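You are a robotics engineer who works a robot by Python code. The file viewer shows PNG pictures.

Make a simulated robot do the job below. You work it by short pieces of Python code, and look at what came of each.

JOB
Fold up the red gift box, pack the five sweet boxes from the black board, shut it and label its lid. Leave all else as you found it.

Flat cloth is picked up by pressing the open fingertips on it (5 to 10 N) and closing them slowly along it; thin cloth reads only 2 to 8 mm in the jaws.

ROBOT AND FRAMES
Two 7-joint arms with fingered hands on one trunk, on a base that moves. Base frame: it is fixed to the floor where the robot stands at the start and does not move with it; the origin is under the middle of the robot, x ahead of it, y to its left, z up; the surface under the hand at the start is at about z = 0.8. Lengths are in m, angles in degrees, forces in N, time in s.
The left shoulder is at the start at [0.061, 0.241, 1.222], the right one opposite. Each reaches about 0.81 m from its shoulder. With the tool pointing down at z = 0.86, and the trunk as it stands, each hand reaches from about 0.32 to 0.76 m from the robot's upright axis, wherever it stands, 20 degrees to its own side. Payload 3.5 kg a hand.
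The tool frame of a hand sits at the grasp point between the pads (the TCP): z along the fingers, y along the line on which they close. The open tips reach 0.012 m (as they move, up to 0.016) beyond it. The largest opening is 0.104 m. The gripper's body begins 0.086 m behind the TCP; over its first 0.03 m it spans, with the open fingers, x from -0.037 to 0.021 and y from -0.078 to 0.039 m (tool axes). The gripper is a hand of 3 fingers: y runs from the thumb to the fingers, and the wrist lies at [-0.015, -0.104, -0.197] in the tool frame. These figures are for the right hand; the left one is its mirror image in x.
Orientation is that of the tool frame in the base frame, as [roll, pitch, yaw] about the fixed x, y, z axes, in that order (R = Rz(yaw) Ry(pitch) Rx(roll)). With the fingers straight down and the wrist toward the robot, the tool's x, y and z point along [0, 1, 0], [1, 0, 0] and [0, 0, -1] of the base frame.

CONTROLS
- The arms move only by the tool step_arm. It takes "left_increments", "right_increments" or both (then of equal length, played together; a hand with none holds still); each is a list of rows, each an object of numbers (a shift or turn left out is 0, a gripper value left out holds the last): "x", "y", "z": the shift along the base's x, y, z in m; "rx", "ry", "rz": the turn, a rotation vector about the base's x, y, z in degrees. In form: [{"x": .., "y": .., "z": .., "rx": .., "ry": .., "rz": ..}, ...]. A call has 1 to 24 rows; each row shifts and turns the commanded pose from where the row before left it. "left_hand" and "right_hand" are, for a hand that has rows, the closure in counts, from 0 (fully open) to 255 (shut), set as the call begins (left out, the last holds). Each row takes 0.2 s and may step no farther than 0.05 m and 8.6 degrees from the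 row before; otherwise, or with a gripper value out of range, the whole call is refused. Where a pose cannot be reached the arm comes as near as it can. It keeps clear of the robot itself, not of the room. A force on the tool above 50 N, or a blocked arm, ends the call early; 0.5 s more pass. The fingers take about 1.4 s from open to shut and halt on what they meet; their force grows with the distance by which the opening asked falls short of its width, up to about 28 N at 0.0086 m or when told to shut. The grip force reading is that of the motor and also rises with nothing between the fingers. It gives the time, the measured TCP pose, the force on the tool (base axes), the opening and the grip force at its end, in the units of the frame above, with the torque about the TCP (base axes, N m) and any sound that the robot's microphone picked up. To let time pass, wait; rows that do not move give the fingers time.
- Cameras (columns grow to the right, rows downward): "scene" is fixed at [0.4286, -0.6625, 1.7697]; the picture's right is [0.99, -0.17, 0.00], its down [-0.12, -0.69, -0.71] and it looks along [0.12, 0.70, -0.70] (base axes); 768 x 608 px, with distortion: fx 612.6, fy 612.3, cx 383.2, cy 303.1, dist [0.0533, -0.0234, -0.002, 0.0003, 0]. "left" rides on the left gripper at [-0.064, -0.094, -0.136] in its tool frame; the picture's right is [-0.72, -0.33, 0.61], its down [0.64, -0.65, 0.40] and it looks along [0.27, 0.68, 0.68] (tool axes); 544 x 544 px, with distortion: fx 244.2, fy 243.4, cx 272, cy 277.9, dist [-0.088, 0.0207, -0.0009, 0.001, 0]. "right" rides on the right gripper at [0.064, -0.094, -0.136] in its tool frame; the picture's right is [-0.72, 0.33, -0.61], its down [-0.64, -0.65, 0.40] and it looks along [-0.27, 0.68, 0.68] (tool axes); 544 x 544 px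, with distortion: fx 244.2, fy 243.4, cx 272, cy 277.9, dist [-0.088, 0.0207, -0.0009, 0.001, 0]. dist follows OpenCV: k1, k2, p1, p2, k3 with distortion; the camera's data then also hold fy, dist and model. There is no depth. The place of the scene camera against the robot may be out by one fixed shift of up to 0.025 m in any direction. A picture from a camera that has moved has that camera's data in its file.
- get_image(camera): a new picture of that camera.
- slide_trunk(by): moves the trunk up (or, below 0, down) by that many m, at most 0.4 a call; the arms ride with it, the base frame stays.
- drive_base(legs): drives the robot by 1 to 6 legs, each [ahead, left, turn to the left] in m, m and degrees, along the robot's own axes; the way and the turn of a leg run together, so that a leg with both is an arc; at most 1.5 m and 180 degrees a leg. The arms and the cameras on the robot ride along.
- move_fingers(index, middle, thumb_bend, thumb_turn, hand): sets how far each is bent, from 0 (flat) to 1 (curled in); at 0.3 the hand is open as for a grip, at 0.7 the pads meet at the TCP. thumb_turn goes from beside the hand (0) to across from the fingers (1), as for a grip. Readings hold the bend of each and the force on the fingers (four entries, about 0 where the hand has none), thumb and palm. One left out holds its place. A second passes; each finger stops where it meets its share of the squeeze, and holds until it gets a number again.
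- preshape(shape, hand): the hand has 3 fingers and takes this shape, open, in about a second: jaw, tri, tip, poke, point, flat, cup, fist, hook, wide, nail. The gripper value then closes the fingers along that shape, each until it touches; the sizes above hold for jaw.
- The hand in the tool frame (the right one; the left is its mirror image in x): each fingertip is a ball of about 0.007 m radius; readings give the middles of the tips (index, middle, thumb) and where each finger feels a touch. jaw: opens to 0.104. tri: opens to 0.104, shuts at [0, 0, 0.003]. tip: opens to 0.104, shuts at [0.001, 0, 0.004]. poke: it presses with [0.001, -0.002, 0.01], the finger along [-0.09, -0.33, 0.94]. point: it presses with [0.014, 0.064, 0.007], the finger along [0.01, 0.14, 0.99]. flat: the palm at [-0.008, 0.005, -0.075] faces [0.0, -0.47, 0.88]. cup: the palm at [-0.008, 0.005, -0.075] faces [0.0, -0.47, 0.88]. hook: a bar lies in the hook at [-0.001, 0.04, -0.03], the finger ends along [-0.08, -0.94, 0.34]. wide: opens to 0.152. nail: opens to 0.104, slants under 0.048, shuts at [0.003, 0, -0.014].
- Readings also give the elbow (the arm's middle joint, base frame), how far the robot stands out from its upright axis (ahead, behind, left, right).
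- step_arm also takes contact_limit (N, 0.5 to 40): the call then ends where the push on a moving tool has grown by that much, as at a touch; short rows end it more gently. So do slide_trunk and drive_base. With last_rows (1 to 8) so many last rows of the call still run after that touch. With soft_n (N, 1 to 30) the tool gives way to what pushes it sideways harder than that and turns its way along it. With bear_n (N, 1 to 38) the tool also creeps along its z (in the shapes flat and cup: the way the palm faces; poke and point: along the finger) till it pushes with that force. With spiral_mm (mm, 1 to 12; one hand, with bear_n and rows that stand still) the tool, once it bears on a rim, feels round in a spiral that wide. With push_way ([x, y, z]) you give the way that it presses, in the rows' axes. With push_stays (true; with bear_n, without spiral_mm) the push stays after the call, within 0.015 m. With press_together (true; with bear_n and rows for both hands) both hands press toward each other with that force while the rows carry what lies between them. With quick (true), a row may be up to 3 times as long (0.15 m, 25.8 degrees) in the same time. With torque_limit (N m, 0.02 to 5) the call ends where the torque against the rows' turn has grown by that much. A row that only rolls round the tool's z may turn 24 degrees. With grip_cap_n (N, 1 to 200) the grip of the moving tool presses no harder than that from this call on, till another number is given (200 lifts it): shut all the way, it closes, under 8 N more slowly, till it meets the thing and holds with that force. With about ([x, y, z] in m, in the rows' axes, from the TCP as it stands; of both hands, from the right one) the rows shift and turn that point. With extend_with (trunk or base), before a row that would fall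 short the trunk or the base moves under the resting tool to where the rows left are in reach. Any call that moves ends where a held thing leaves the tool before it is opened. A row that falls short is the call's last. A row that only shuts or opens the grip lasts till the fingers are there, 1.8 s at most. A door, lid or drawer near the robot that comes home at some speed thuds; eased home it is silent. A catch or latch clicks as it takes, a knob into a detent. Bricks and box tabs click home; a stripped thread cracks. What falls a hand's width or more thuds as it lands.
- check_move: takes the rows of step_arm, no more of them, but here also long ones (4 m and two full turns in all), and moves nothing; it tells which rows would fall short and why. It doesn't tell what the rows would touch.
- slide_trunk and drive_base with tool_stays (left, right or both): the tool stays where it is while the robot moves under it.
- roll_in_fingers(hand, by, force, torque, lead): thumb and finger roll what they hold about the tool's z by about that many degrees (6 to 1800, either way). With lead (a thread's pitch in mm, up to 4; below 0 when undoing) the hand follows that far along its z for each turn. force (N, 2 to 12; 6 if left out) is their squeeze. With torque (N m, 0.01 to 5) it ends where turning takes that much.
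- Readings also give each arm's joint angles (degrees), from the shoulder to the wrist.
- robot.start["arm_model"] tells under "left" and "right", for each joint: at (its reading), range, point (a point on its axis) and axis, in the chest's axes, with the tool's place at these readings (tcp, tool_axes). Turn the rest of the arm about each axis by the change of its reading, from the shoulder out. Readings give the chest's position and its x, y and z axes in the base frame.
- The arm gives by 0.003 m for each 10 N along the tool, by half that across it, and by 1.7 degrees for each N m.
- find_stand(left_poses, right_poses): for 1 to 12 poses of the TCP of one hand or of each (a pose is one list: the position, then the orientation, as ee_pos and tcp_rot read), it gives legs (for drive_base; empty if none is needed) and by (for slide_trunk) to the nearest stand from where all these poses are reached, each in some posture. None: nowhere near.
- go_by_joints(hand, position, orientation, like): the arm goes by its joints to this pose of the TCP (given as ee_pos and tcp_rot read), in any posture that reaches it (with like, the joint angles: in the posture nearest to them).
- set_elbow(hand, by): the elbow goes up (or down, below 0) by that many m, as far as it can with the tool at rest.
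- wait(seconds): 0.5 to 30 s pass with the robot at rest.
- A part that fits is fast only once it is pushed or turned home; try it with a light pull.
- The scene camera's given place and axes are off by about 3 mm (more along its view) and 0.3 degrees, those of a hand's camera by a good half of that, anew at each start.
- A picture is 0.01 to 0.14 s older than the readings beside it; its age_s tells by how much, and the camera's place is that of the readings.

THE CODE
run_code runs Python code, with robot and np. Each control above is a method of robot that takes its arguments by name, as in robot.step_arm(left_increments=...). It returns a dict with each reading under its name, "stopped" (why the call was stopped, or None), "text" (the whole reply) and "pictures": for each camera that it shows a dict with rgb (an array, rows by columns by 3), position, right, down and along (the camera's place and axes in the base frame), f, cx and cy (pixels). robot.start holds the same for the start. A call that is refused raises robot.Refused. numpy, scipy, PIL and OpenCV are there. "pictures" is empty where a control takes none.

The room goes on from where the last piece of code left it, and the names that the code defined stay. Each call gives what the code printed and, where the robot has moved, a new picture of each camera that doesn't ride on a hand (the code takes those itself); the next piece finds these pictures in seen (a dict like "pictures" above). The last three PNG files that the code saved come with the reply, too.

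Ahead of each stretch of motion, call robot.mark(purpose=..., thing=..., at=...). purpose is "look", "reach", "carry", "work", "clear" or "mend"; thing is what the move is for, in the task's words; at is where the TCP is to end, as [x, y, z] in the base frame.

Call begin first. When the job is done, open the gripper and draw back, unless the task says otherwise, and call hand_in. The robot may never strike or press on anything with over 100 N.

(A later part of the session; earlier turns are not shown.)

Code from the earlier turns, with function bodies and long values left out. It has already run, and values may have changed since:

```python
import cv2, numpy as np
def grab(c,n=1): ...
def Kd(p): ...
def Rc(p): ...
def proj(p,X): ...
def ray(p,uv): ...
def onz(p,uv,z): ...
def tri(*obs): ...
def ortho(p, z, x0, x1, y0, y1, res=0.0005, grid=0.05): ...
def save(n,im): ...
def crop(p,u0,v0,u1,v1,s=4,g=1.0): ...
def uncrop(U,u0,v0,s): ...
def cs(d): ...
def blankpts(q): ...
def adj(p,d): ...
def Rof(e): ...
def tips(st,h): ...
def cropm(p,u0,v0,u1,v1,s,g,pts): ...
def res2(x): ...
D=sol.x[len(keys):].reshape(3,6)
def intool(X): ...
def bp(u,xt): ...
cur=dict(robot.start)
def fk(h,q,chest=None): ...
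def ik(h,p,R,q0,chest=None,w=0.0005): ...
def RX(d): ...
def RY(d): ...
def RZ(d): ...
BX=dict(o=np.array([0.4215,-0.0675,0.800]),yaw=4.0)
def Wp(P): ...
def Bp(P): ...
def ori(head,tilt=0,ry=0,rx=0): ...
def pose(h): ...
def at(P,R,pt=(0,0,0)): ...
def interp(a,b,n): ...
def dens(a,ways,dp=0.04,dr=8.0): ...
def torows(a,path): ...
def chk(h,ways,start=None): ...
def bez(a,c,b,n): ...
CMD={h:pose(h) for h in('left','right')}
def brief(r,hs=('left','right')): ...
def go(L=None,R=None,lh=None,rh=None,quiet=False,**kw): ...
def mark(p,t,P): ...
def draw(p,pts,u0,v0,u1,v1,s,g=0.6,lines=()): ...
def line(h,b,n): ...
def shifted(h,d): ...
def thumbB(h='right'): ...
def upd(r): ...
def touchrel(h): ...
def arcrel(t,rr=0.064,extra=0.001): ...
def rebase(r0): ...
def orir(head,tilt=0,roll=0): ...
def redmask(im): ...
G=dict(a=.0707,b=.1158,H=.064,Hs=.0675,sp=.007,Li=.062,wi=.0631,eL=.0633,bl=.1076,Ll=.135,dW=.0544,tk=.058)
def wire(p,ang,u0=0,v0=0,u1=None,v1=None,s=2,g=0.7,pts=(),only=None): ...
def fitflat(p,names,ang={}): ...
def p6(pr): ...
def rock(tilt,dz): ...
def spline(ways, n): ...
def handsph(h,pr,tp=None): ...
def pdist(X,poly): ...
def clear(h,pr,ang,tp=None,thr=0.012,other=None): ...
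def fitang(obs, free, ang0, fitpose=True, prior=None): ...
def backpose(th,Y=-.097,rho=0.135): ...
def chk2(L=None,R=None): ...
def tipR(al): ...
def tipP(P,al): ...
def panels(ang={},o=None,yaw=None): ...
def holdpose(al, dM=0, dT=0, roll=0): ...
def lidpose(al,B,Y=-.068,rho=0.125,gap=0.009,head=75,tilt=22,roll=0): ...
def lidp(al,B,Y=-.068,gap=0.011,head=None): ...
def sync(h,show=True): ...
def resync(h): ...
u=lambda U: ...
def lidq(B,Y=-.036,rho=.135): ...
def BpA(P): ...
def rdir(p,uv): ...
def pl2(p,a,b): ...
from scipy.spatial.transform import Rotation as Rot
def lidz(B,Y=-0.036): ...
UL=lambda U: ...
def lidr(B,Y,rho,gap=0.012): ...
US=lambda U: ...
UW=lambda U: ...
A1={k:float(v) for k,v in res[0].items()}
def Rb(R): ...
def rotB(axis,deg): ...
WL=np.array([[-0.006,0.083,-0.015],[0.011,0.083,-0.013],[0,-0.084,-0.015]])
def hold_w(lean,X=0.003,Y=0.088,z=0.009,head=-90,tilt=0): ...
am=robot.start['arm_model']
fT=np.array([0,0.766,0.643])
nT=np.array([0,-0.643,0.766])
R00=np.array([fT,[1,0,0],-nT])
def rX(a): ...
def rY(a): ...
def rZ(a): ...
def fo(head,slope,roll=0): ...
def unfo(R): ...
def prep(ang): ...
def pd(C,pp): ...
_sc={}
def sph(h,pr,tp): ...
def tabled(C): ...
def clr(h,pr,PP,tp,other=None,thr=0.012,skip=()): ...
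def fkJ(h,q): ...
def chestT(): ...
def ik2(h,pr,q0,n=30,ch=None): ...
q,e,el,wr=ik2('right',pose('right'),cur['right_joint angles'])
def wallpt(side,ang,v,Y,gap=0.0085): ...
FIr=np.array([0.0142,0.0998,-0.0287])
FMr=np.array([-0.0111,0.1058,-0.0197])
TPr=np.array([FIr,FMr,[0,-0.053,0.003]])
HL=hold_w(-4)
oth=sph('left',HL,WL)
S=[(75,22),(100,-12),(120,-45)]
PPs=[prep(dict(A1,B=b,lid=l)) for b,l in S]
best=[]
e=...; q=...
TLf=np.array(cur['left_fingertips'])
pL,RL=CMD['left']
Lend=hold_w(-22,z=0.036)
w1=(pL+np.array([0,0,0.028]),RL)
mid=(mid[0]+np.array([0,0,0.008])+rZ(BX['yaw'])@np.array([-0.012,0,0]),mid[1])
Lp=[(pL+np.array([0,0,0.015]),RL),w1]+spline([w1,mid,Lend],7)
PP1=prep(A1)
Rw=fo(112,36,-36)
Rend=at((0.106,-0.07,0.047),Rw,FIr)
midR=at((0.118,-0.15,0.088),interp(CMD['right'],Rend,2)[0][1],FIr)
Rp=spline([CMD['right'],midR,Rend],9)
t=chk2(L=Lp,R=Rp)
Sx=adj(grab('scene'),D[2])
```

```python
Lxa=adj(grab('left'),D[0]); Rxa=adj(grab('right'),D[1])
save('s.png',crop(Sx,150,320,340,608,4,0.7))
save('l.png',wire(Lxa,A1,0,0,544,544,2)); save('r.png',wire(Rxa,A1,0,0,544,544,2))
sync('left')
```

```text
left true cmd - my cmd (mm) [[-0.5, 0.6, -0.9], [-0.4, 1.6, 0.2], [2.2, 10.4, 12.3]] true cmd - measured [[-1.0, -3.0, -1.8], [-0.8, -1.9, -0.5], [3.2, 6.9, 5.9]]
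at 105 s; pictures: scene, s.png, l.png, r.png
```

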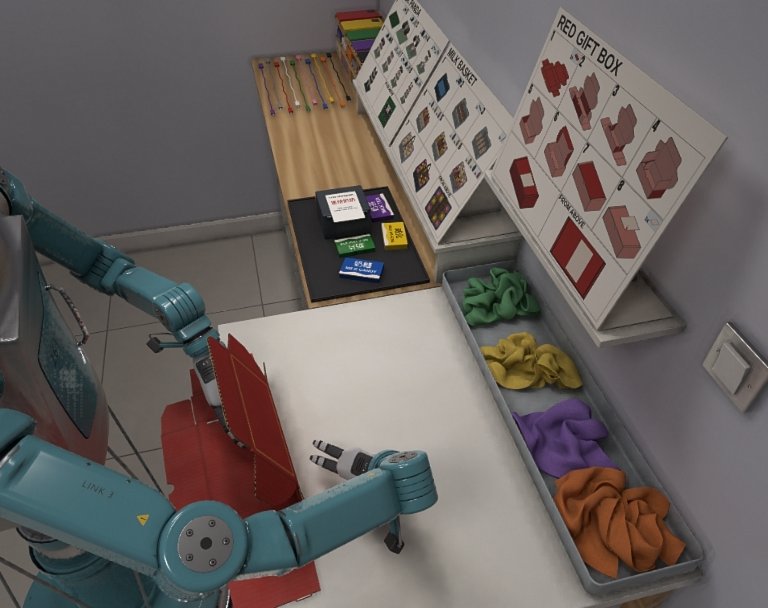

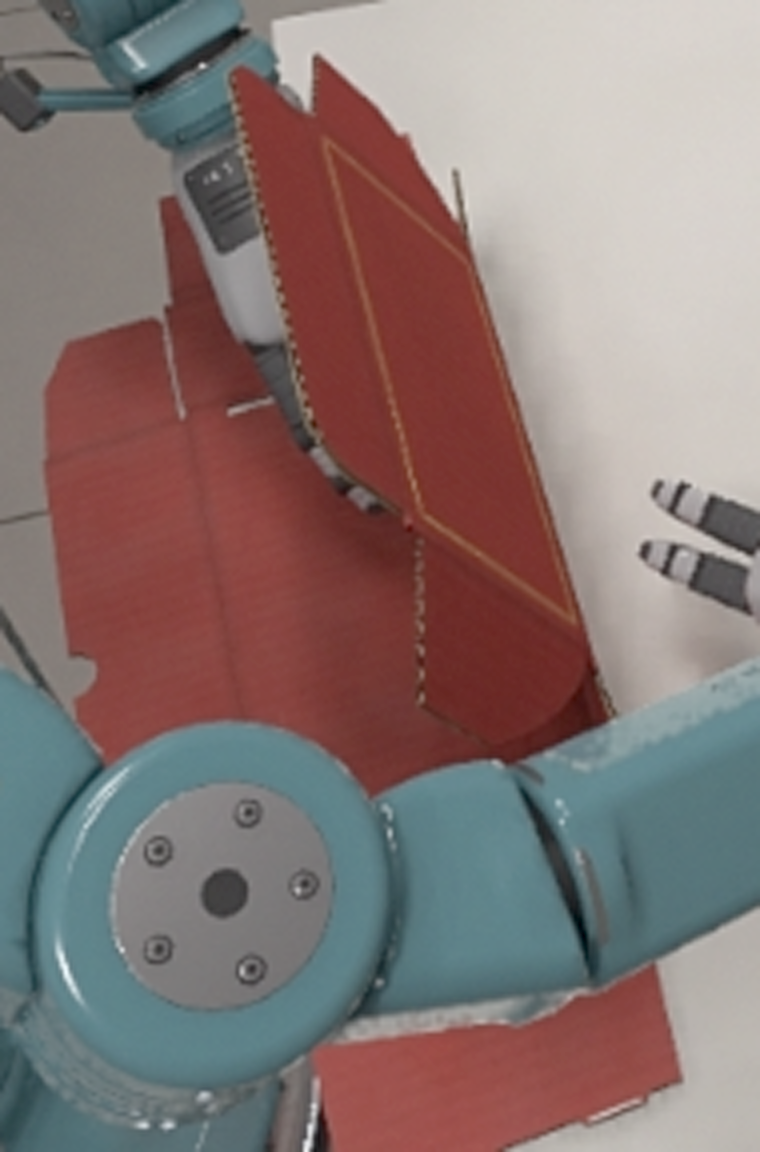

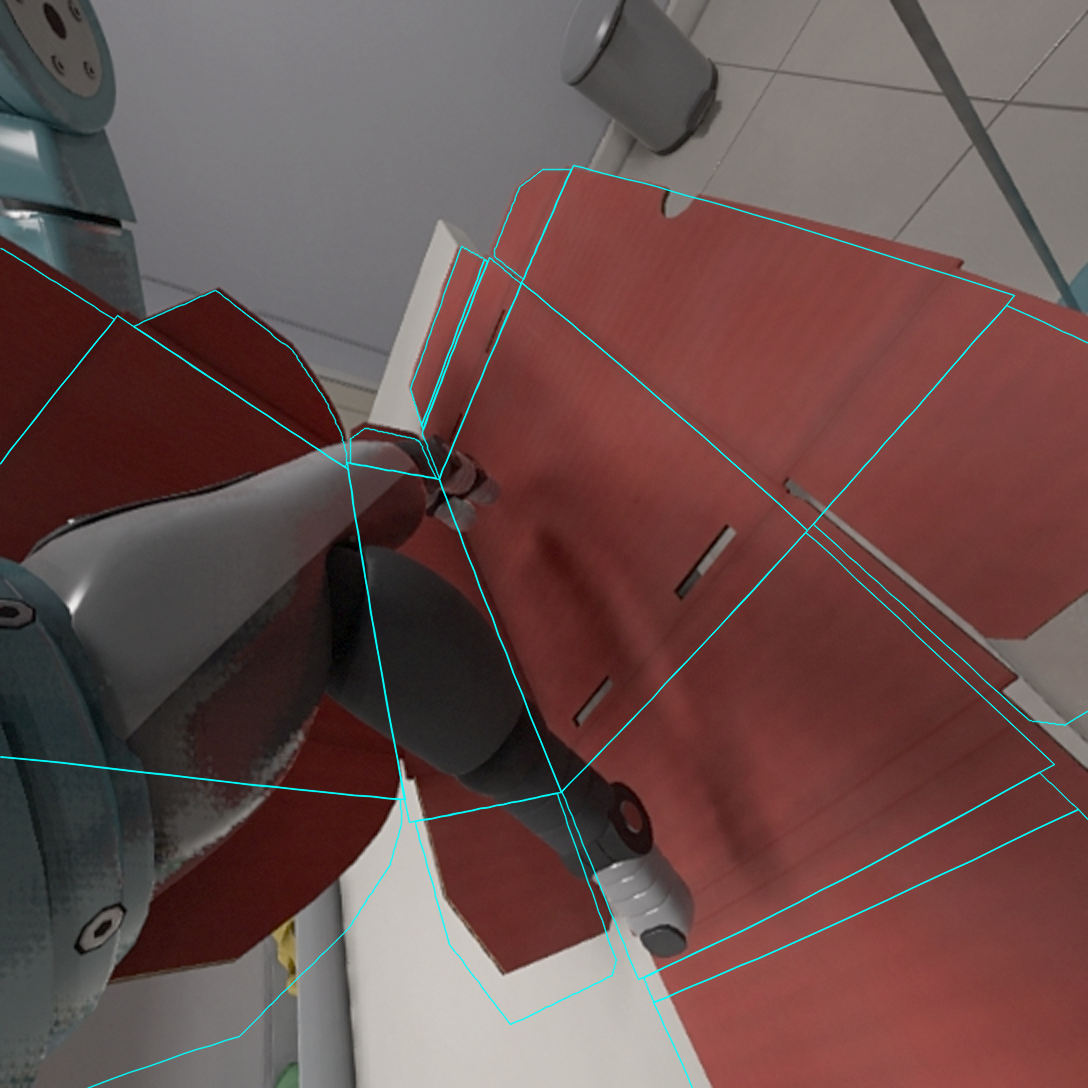

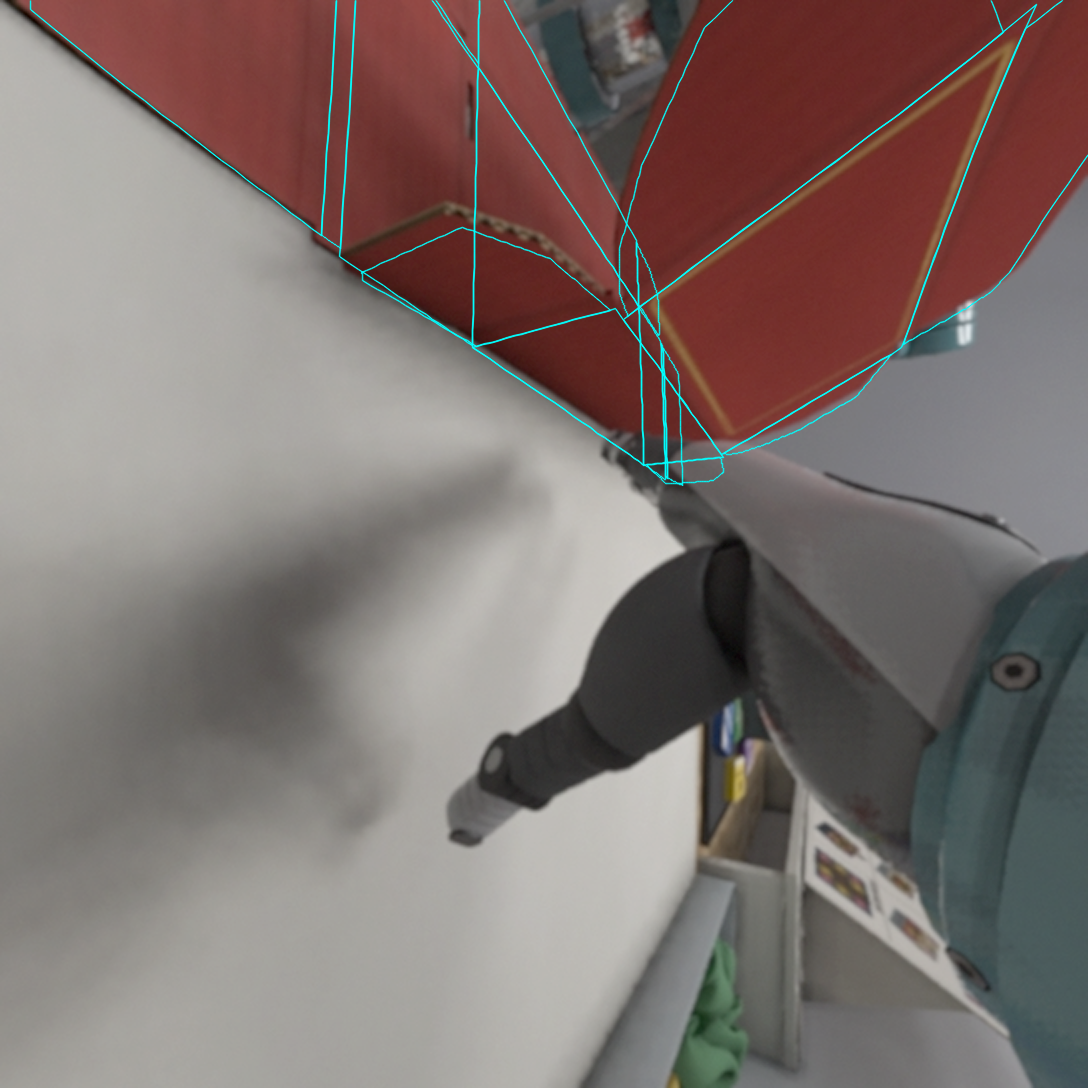

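```python
US=lambda U: uncrop(U,150,320,4); UW=lambda U: (U[0]/2,U[1]/2)
obs=[(Sx,'F',1,US((43,464))),(Sx,'iL',2,US((161,200))),(Sx,'oL',2,US((164,307))),(Sx,'iR',1,US((682,1080))),(Sx,'base',3,US((184,418))),(Sx,'BeL',3,US((457,170))),(Sx,'lid',2,US((405,527))),(Sx,'dR',5,US((420,708))),(Sx,'dL',5,US((316,54))),
(Lxa,'F',1,UW((963,260))),(Lxa,'oL',2,UW((1018,678))),(Lxa,'base',3,UW((788,483))),(Lxa,'BeL',3,UW((503,973))),(Lxa,'dL',4,UW((238,960))),(Lxa,'dR',5,UW((219,290))),
(Rxa,'oR',1,UW((313,238))),(Rxa,'BeR',3,UW((445,205))),(Rxa,'BeR',2,UW((340,255)))]
res=fitang(obs,['B','lid','dR','dL'],A1)
BX['o']=res[1].copy(); BX['yaw']=float(res[2])
def edgeX(Y):
    a=Bp((0.2568,0,0.8005)); b=Bp((0.2568-0.0668,1,0.8005)); return a[0]+(b[0]-a[0])*(Y-a[1])/(b[1]-a[1])
print([(Y,round(edgeX(Y),4)) for Y in (-0.25,-0.18,-0.15,-0.12,0,0.12,0.17,0.25)])
print(np.round(BpA(tips(cur,'left')),4), cur['left_bend'])
```

```text
{'B': 88.2, 'lid': 27.4, 'BeL': -4.3, 'BeR': -3.6, 'dR': 26.7, 'dL': -0.1, 'tuck': -1.6} [ 0.2934 -0.0524  0.8005] 10.55 res [1.1 0.4 1.  1.2 0.7 0.5 2.3 0.5 1.3 5.1 0.4 1.1 2.3 1.9 2.2 2.3 5.2 4. ]
[(-0.25, np.float64(-0.0627)), (-0.18, np.float64(-0.0545)), (-0.15, np.float64(-0.051)), (-0.12, np.float64(-0.0474)), (0, np.float64(-0.0333)), (0.12, np.float64(-0.0191)), (0.17, np.float64(-0.0132)), (0.25, np.float64(-0.0038))]
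[[0.0025 0.0213 0.0343]
 [0.0184 0.0203 0.039 ]
 [0.003  0.1779 0.0326]] [0.13, 0.16, 0.04, 0.77]
at 105 s; pictures: none, as the robot has not moved
```

```python
Lp=[hold_w(-21,X=0.005,z=0.022),hold_w(-19,X=0.005,z=0.010),hold_w(-15,X=0.005,z=0.004),hold_w(-9,X=0.005,z=0.001),hold_w(-4,X=0.005,z=-0.002)]
mark('reach','red gift box floor',Bp(Lp[-1][0]))
r=go(L=Lp)
upd(robot.step_arm(left_increments=[{'z':0.0}],bear_n=24,push_stays=True,push_way=[0,0,-1])); brief(cur,['left'])
Sx=adj(grab('scene'),D[2]); Lxa=adj(grab('left'),D[0]); Rxa=adj(grab('right'),D[1])
A2=dict(A1,B=78,lid=23)
save('s.png',wire(Sx,A2,140,270,380,600,3.2))
save('l.png',wire(Lxa,A2,0,0,544,544,2)); save('r.png',wire(Rxa,A2,0,0,544,300,2))
```

```text
left joints allow a turn about the tool's z of: [160.0, -70.0]
L B [ 0.0077  0.0888 -0.0063] rot [179.9, -4.3, 10.9] F [0.1, 4.5, 14.2] w 0.1512 gf 0.0 ff [2.7, 9.1, 0.0, 0.0, 2.4, 0.0] q [ 30  14 -54 100  46 -70 -37]
   tipsB [[0.0015, 0.0064, 0.0077], [0.0183, 0.0032, 0.0104], [0.0063, 0.1727, 0.0082]] bend [0.14, 0.15, 0.0, 1.0] cmd-meas [-0.0015 -0.0011 -0.0105]
left joints allow a turn about the tool's z of: [160.0, -70.0]
L B [ 0.0072  0.088  -0.0074] rot [179.3, -4.2, 11.0] F [-0.4, 5.6, 20.3] w 0.1512 gf 0.0 ff [2.4, 14.3, 0.0, 0.0, 3.0, 0.1] q [ 30  14 -54 100  46 -69 -38]
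   tipsB [[0.0016, 0.0063, 0.0072], [0.0173, 0.0047, 0.0076], [0.0054, 0.1727, 0.0075]] bend [0.14, 0.15, 0.0, 1.0] cmd-meas [-0.0012 -0.0003 -0.0094]
at 107 s; pictures: scene, s.png, l.png, r.png
```

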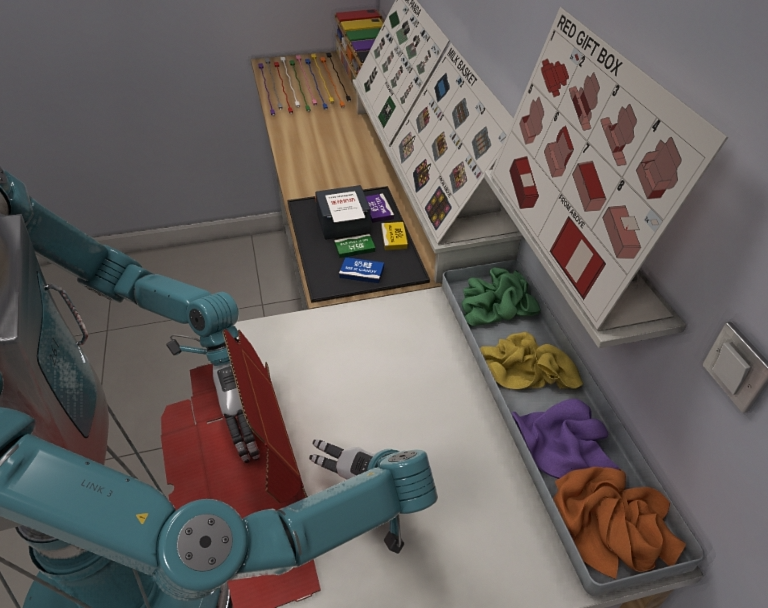

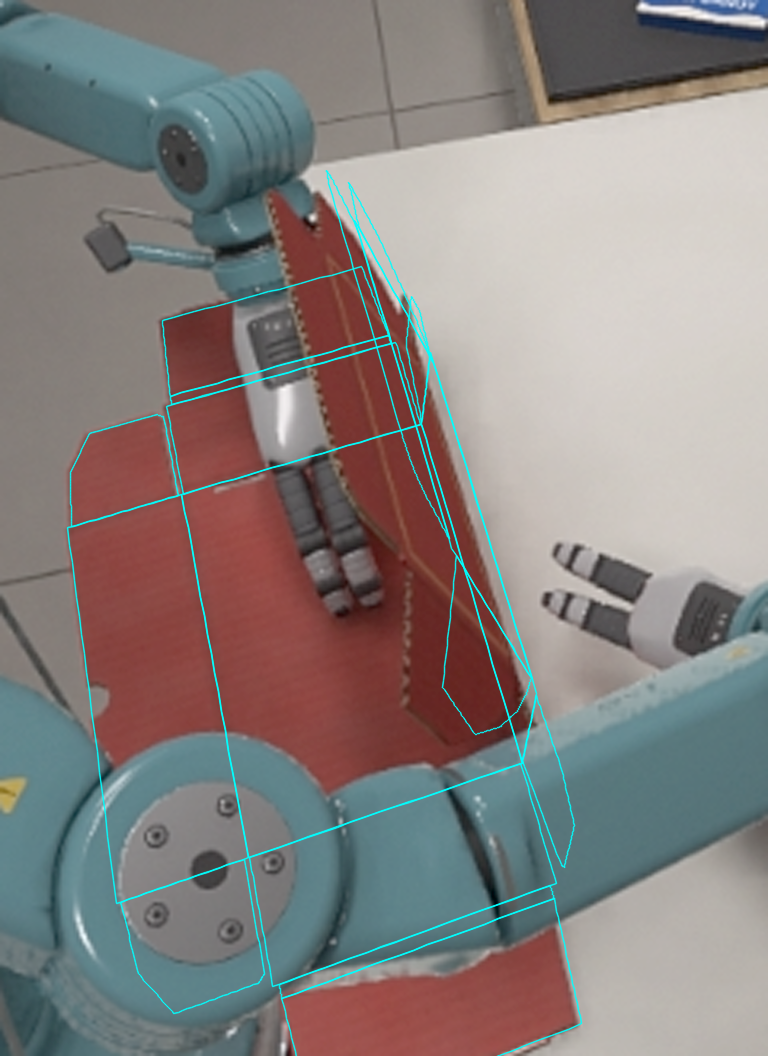

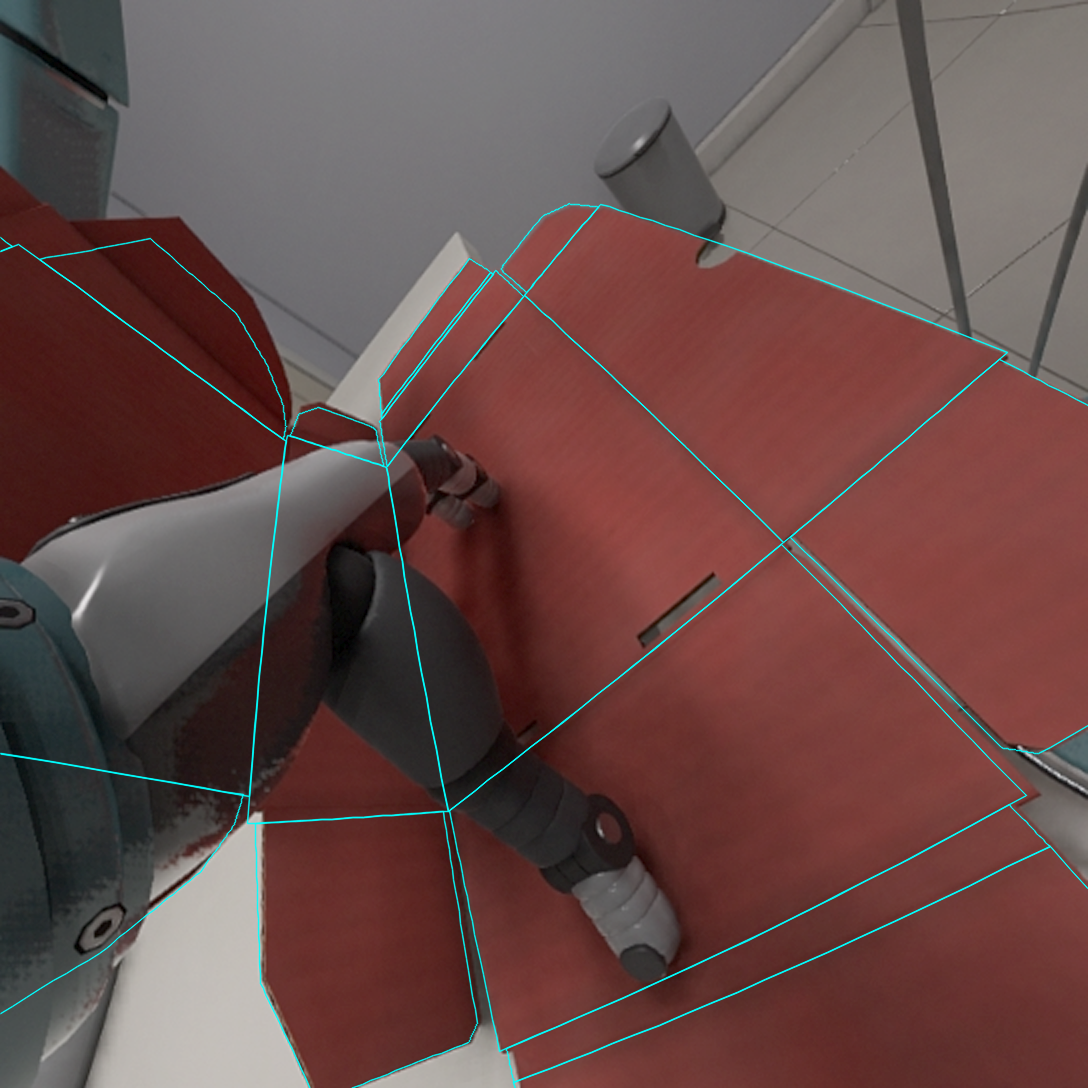

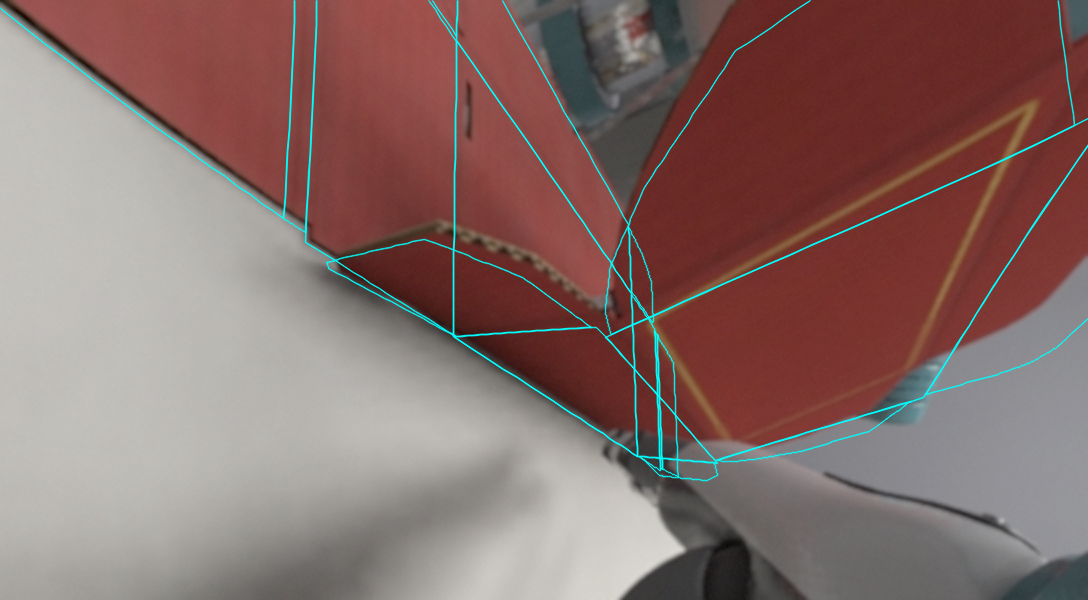

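```python
resync('right'); HLs=sph('left',pose('left'),np.array(cur['left_fingertips']))
def wp(b,Y=-0.03,v=0.05,gap=0.0085): return at(wallpt('B',b,v,Y,gap),fo(112,36,-36),FIr)
ways=[wp(72,-0.055,gap=0.011),wp(80,-0.038,gap=0.011),wp(88,-0.03),wp(97),wp(105),wp(112),wp(117)]
for pr,(b,l) in zip(ways+[wp(126)],[(81,27),(81,27),(88,17),(97,4),(105,-8),(112,-18),(117,-25),(126,-38)]):
    print(np.round(Bp(pr[0]+pr[1]@FIr),3),clr('right',pr,prep(dict(A1,B=b,lid=l)),TPr,HLs,thr=0.012))
t=chk2(R=ways+[wp(126)]); print(t); assert t.startswith('every')
mark('work','red gift box lid',Bp(ways[-1][0]))
r=go(R=ways); brief(cur,['left']); print(cur['right_touch'],cur['left_touch'])
Sx=adj(grab('scene'),D[2]); Lxa=adj(grab('left'),D[0]); Rxa=adj(grab('right'),D[1])
A2=dict(A1,B=115,lid=-22)
save('s.png',wire(Sx,A2,140,270,380,600,3.2))
save('l.png',wire(Lxa,A2,0,0,544,544,2)); save('r.png',wire(Rxa,A2,0,0,544,300,2))
```

```text
[ 0.097 -0.055  0.045] {'idx-B': 11}
[ 0.09  -0.038  0.049] {'idx-B': 4, 'idx-lid': 9}
[ 0.081 -0.03   0.051] {'idx-B': 1, 'idx-lid': 7}
[ 0.073 -0.03   0.052] {'idx-B': 1, 'idx-lid': 8}
[ 0.066 -0.03   0.052] {'idx-B': 1, 'idx-lid': 9}
[ 0.06  -0.03   0.051] {'idx-B': 1, 'idx-lid': 9}
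[ 0.056 -0.03   0.05 ] {'idx-B': 1, 'idx-lid': 9}
[ 0.048 -0.03   0.047] {'idx-B': 1, 'idx-lid': 9}
every row is in reach
right fingertips at the last pose, as now bent (base frame): [[0.349, -0.073, 0.845], [0.357, -0.048, 0.851], [0.492, -0.137, 0.835]]
right joints allow a turn about the tool's z of: [270.0, -170.0]
R B [ 0.1467 -0.0843  0.0359] rot [-178.6, 28.6, -125.1] F [6.8, -1.5, 1.3] w 0.1391 gf 3.5 ff [6.3, 0.0, 0.1, 0.0, 0.0, 0.1] q [ 57  46 -65  75 -69  70  50]
   tipsB [[0.0648, -0.0295, 0.0482], [0.0733, -0.0071, 0.0557], [0.19, -0.121, 0.0396]] bend [0.0, 0.0, 0.32, 1.0] cmd-meas [-0.0025  0.0002 -0.0018]
right joints allow a turn about the tool's z of: [270.0, -170.0]
L B [ 0.0072  0.0879 -0.007 ] rot [179.3, -4.4, 10.8] F [-0.6, 6.0, 24.7] w 0.1518 gf 0.1 ff [0.2, 17.7, 0.0, 0.0, 6.2, 0.1] q [ 30  14 -54 100  46 -69 -38]
   tipsB [[-0.0002, 0.0056, 0.0087], [0.0169, 0.0046, 0.008], [0.0055, 0.172, 0.0071]] bend [0.14, 0.15, 0.0, 1.0] cmd-meas [-0.0012 -0.0002 -0.0098]
[[0.015, 0.1031, -0.023], None, None] [None, [0.0069, 0.0878, -0.0068], [-0.0001, -0.0835, -0.0094]]
at 109 s; pictures: scene, s.png, l.png, r.png
```

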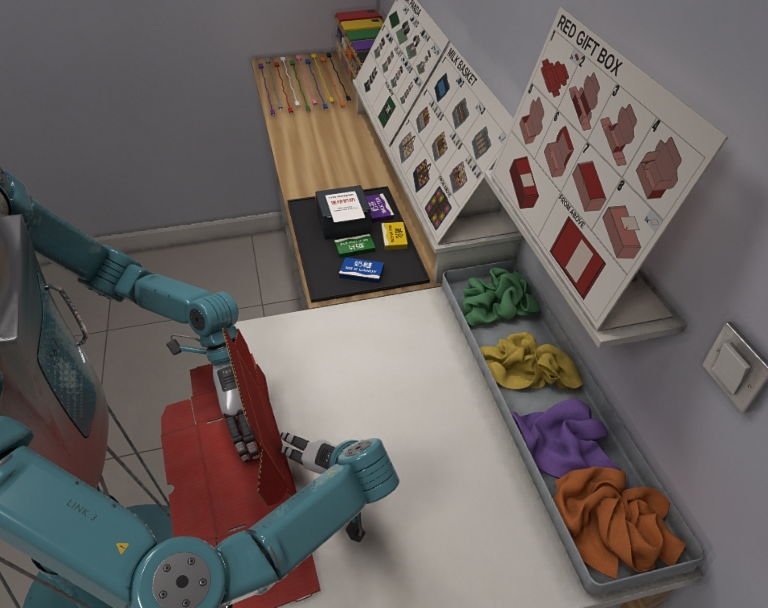

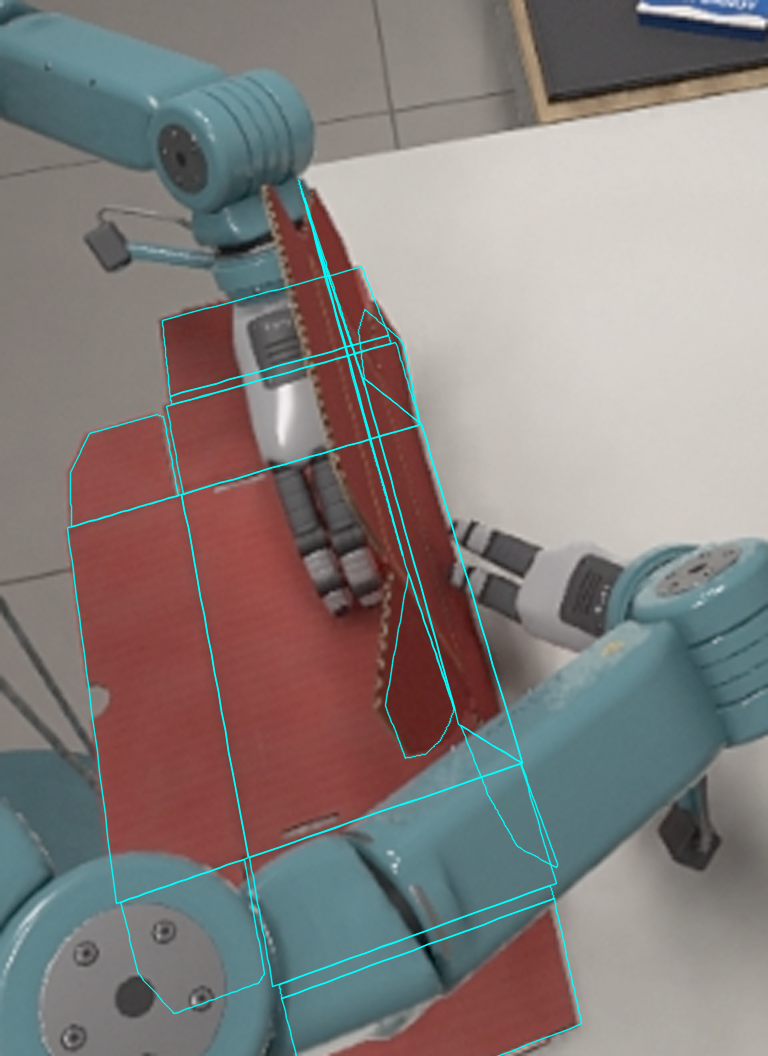

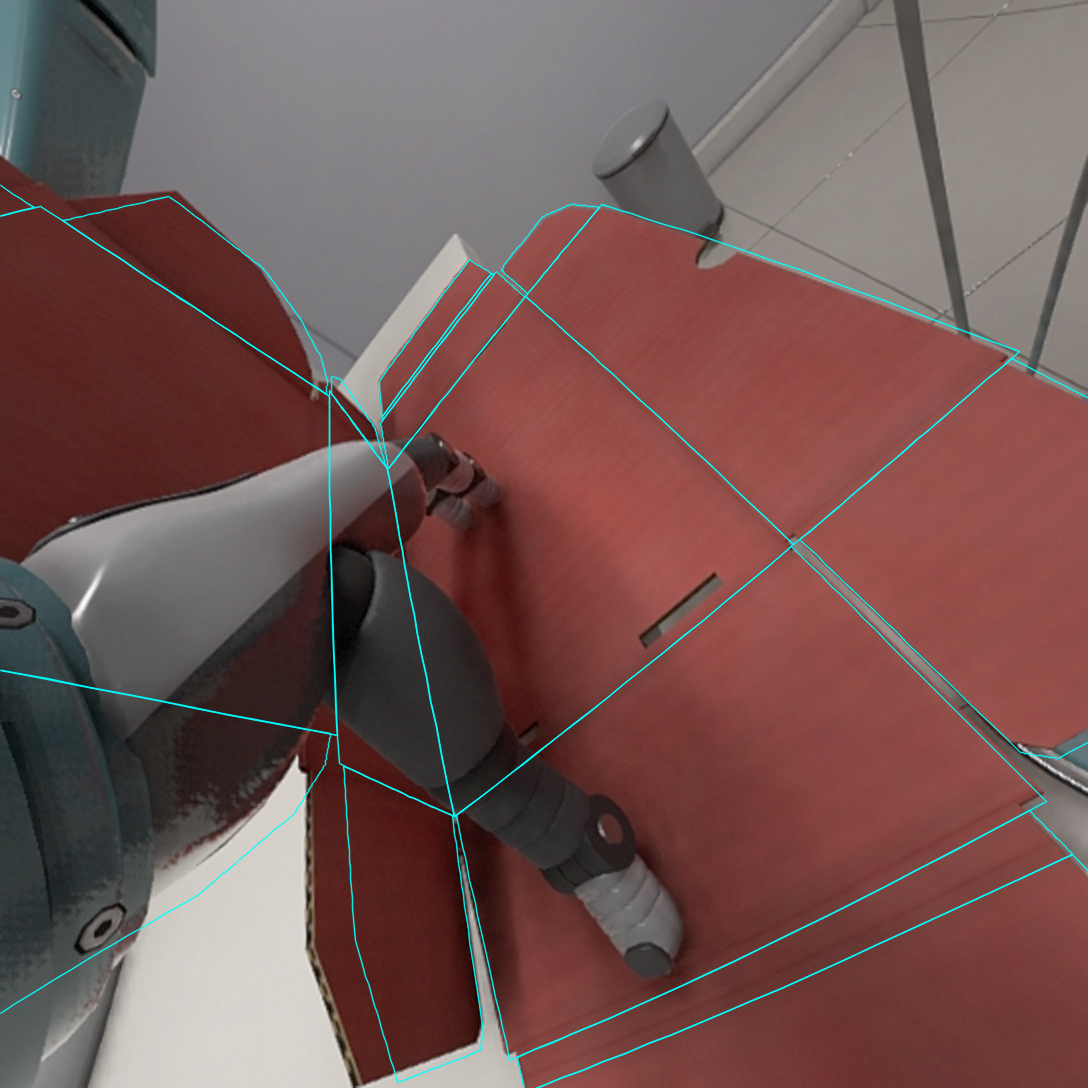

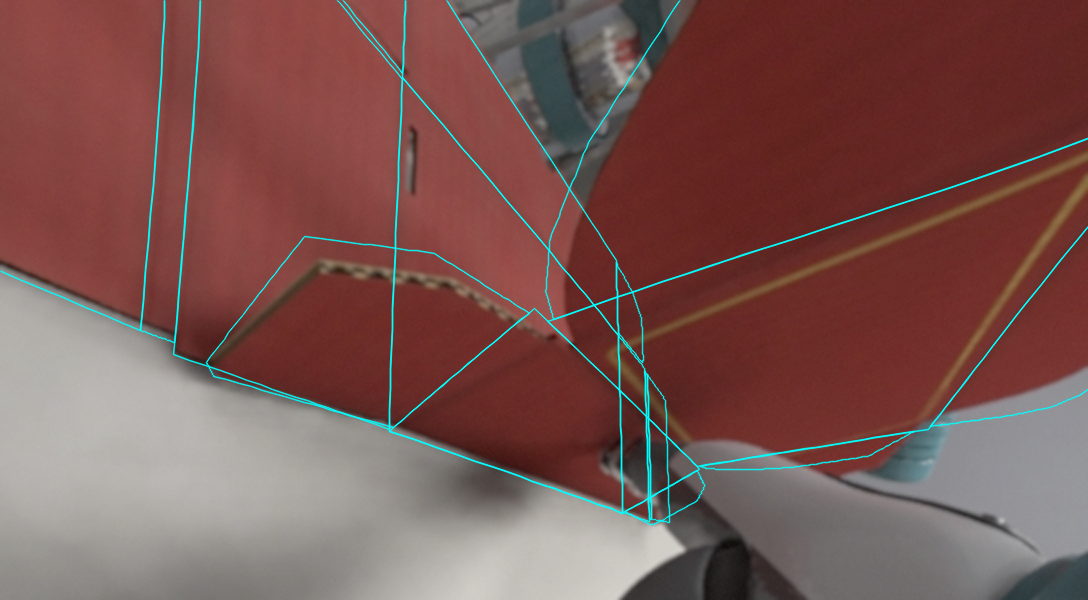

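```python
ways=[wp(120,gap=0.004,v=0.051),wp(124,gap=0.001,v=0.051),wp(127,gap=-0.001,v=0.051)]
r=go(R=ways,contact_limit=9); brief(cur,['left']); print(cur['right_touch'],cur['left_touch'])
Sx=adj(grab('scene'),D[2]); Lxa=adj(grab('left'),D[0]); Rxa=adj(grab('right'),D[1])
A2=dict(A1,B=122,lid=-30)
save('s.png',wire(Sx,A2,140,270,380,600,3.2))
save('l.png',wire(Lxa,A2,0,0,544,544,2)); save('r.png',wire(Rxa,A2,0,0,544,300,2))
```

```text
right joints allow a turn about the tool's z of: [270.0, -170.0]
R B [ 0.1332 -0.0844  0.0294] rot [-179.1, 28.6, -125.7] F [11.5, -2.3, 4.7] w 0.1385 gf 5.4 ff [11.3, 0.1, 0.0, 0.0, 0.0, 0.0] q [ 55  48 -65  78 -69  68  51]
   tipsB [[0.0547, -0.0276, 0.045], [0.0604, -0.0069, 0.05], [0.1763, -0.1214, 0.0326]] bend [0.0, 0.0, 0.32, 1.0] cmd-meas [-0.0053 -0.0002 -0.0036]
right joints allow a turn about the tool's z of: [270.0, -170.0]
L B [ 0.0084  0.0873 -0.0063] rot [179.1, -4.8, 10.8] F [-4.0, 5.0, 23.4] w 0.1517 gf 0.0 ff [0.1, 18.9, 0.0, 0.0, 5.7, 0.0] q [ 30  14 -54 100  46 -69 -38]
   tipsB [[0.0009, 0.005, 0.0096], [0.018, 0.004, 0.009], [0.0082, 0.1714, 0.0085]] bend [0.14, 0.16, 0.0, 1.0] cmd-meas [-0.0025  0.0002 -0.0105]
[[0.0109, 0.1033, -0.023], None, None] [None, [0.0066, 0.0889, -0.0077], [0.0001, -0.0838, -0.0097]]
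at 110 s; pictures: scene, s.png, l.png, r.png
```

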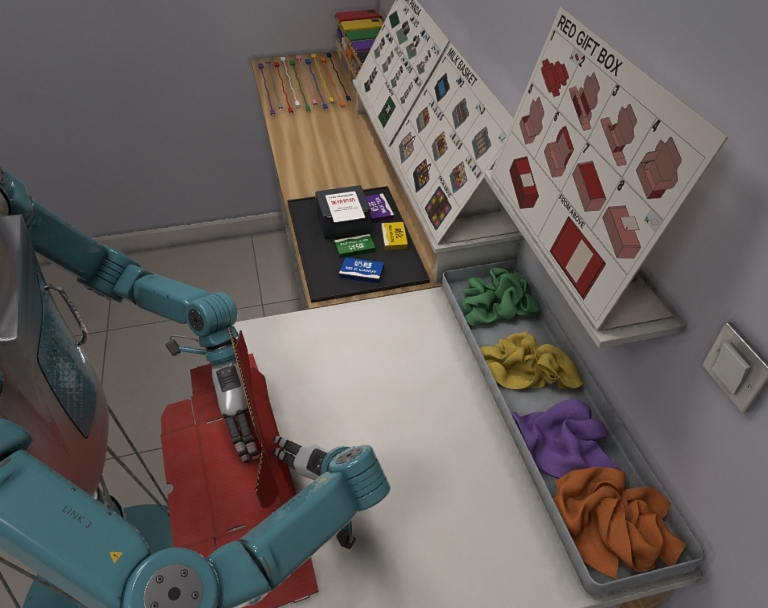

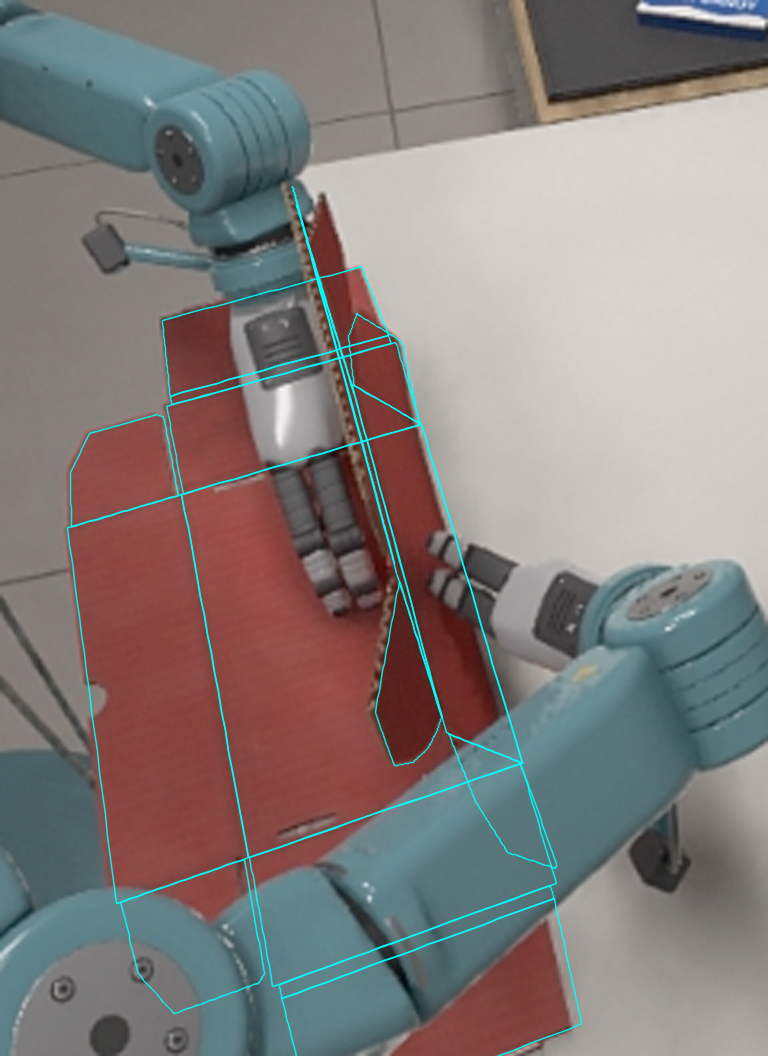

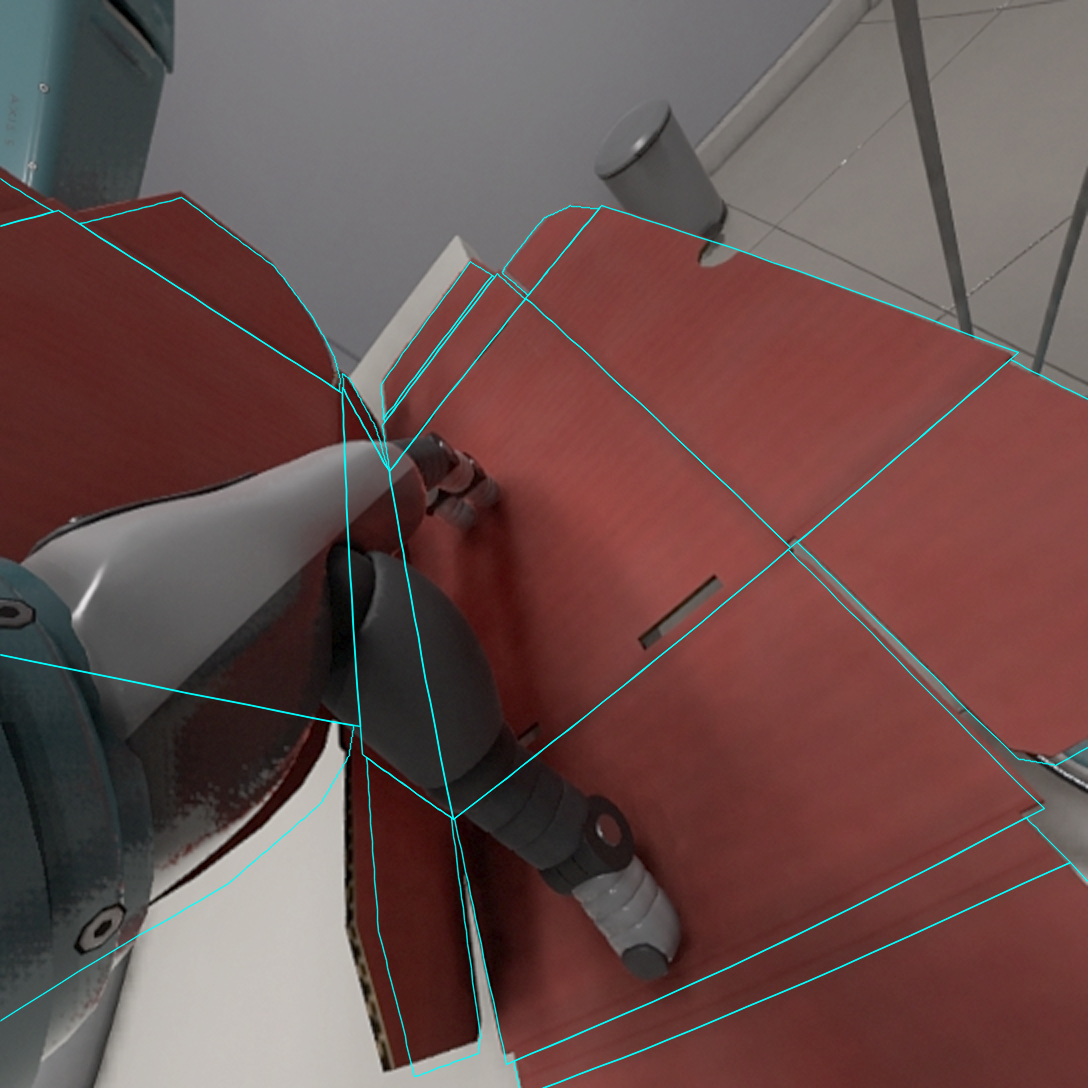

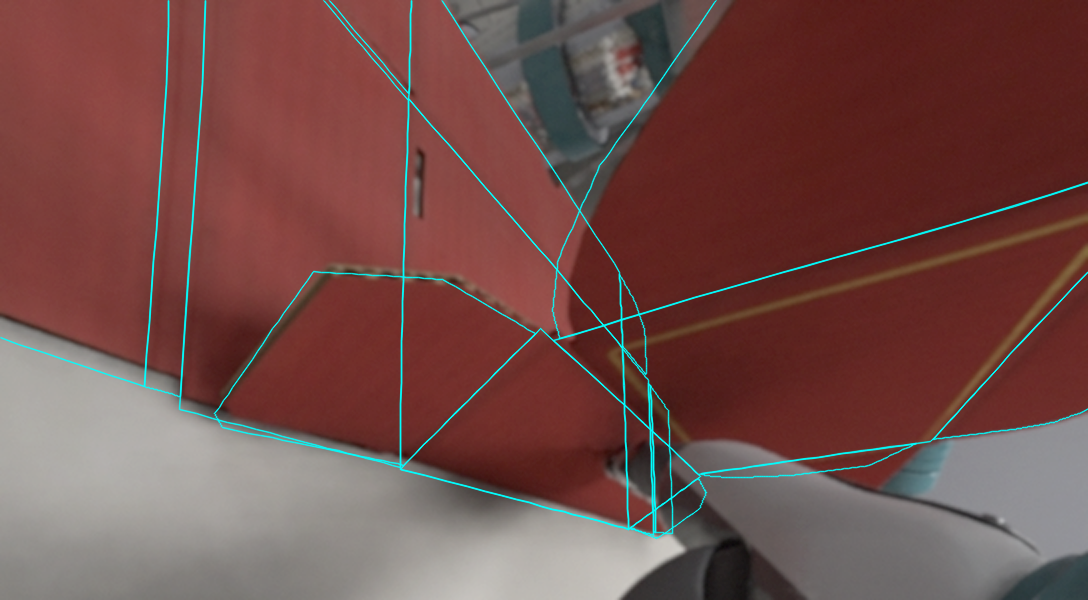

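```python
r=go(R=[wp(129,gap=-0.003,v=0.051)],quiet=True); print(cur['right_wrist_force'],cur['right_finger forces'])
upd(robot.wait(seconds=2.0)); print(cur.get('right_mean force'),cur['right_finger forces'])
def rp(P,hd,sl,ro): return at(P,fo(hd,sl,ro),FIr)
ways=[wp(118,gap=0.006),wp(104,-0.036),wp(90,-0.048),rp((0.094,-0.07,0.05),112,37,-35),rp((0.104,-0.102,0.047),111,40,-32),rp((0.107,-0.135,0.041),109,43,-28),rp((0.105,-0.16,0.034),107,45,-25)]
for pr in ways[2:]: print(clr('right',pr,prep(dict(A1,B=78,lid=-14)),TPr,HLs,thr=0.015))
t=chk2(R=ways); assert t.startswith('every'),t
mark('reach','red gift box back right ear',Bp(ways[-1][0]))
r=go(R=ways); brief(cur,['left'])
Sx=adj(grab('scene'),D[2]); Lxa=adj(grab('left'),D[0]); Rxa=adj(grab('right'),D[1])
A2=dict(A1,B=80,lid=-12)
save('s.png',wire(Sx,A2,140,270,380,600,3.2))
save('l.png',wire(Lxa,A2,0,0,544,544,2)); save('r.png',wire(Rxa,A2,0,0,544,400,2))
```

```text
[11.8, -2.7, 6.1] [12.5, 0.1, 0.0, 0.1, 0.0, 0.0]
[11.36, -2.6, 6.08] [12.1, 0.0, 0.0, 0.0, 0.0, 0.1]
{'idxP-B': 8, 'idx-B': -7, 'mid-B': 4, 'idxP-lid': -3, 'idx-lid': -5, 'midP-lid': 6, 'mid-lid': 5, 'palm-lid': -1, 'idxP-dR': 2, 'midP-dR': 11, 'palm-dR': -2}
{'idx-B': 5, 'idxP-lid': 11, 'idx-lid': 8, 'idxP-dR': 12, 'idx-dR': 12}
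{}
{}
{}
right joints allow a turn about the tool's z of: [80.0, -180.0]
R B [ 0.1792 -0.2312  0.0227] rot [-172.5, 17.3, -134.3] F [-0.2, 0.7, -0.4] w 0.1415 gf 0.1 ff [0.0, 0.1, 0.0, 0.0, 0.1, 0.0] q [ 63  46 -67  52 -72  79  46]
   tipsB [[0.1089, -0.1594, 0.031], [0.1243, -0.1381, 0.031], [0.2149, -0.2747, 0.031]] bend [0.0, 0.0, 0.32, 1.0] cmd-meas [ 0.0003 -0.0023  0.0013]
right joints allow a turn about the tool's z of: [80.0, -180.0]
L B [ 0.008   0.0863 -0.0063] rot [178.9, -4.4, 10.4] F [-1.7, 4.0, 23.4] w 0.1517 gf 0.0 ff [0.0, 19.6, 0.0, 0.0, 4.5, 0.1] q [ 30  14 -54 100  47 -69 -38]
   tipsB [[0.0, 0.0041, 0.0099], [0.0169, 0.0038, 0.0092], [0.0071, 0.1712, 0.0079]] bend [0.14, 0.16, 0.0, 1.0] cmd-meas [-0.0023  0.0013 -0.0105]
at 115 s; pictures: scene, s.png, l.png, r.png
```

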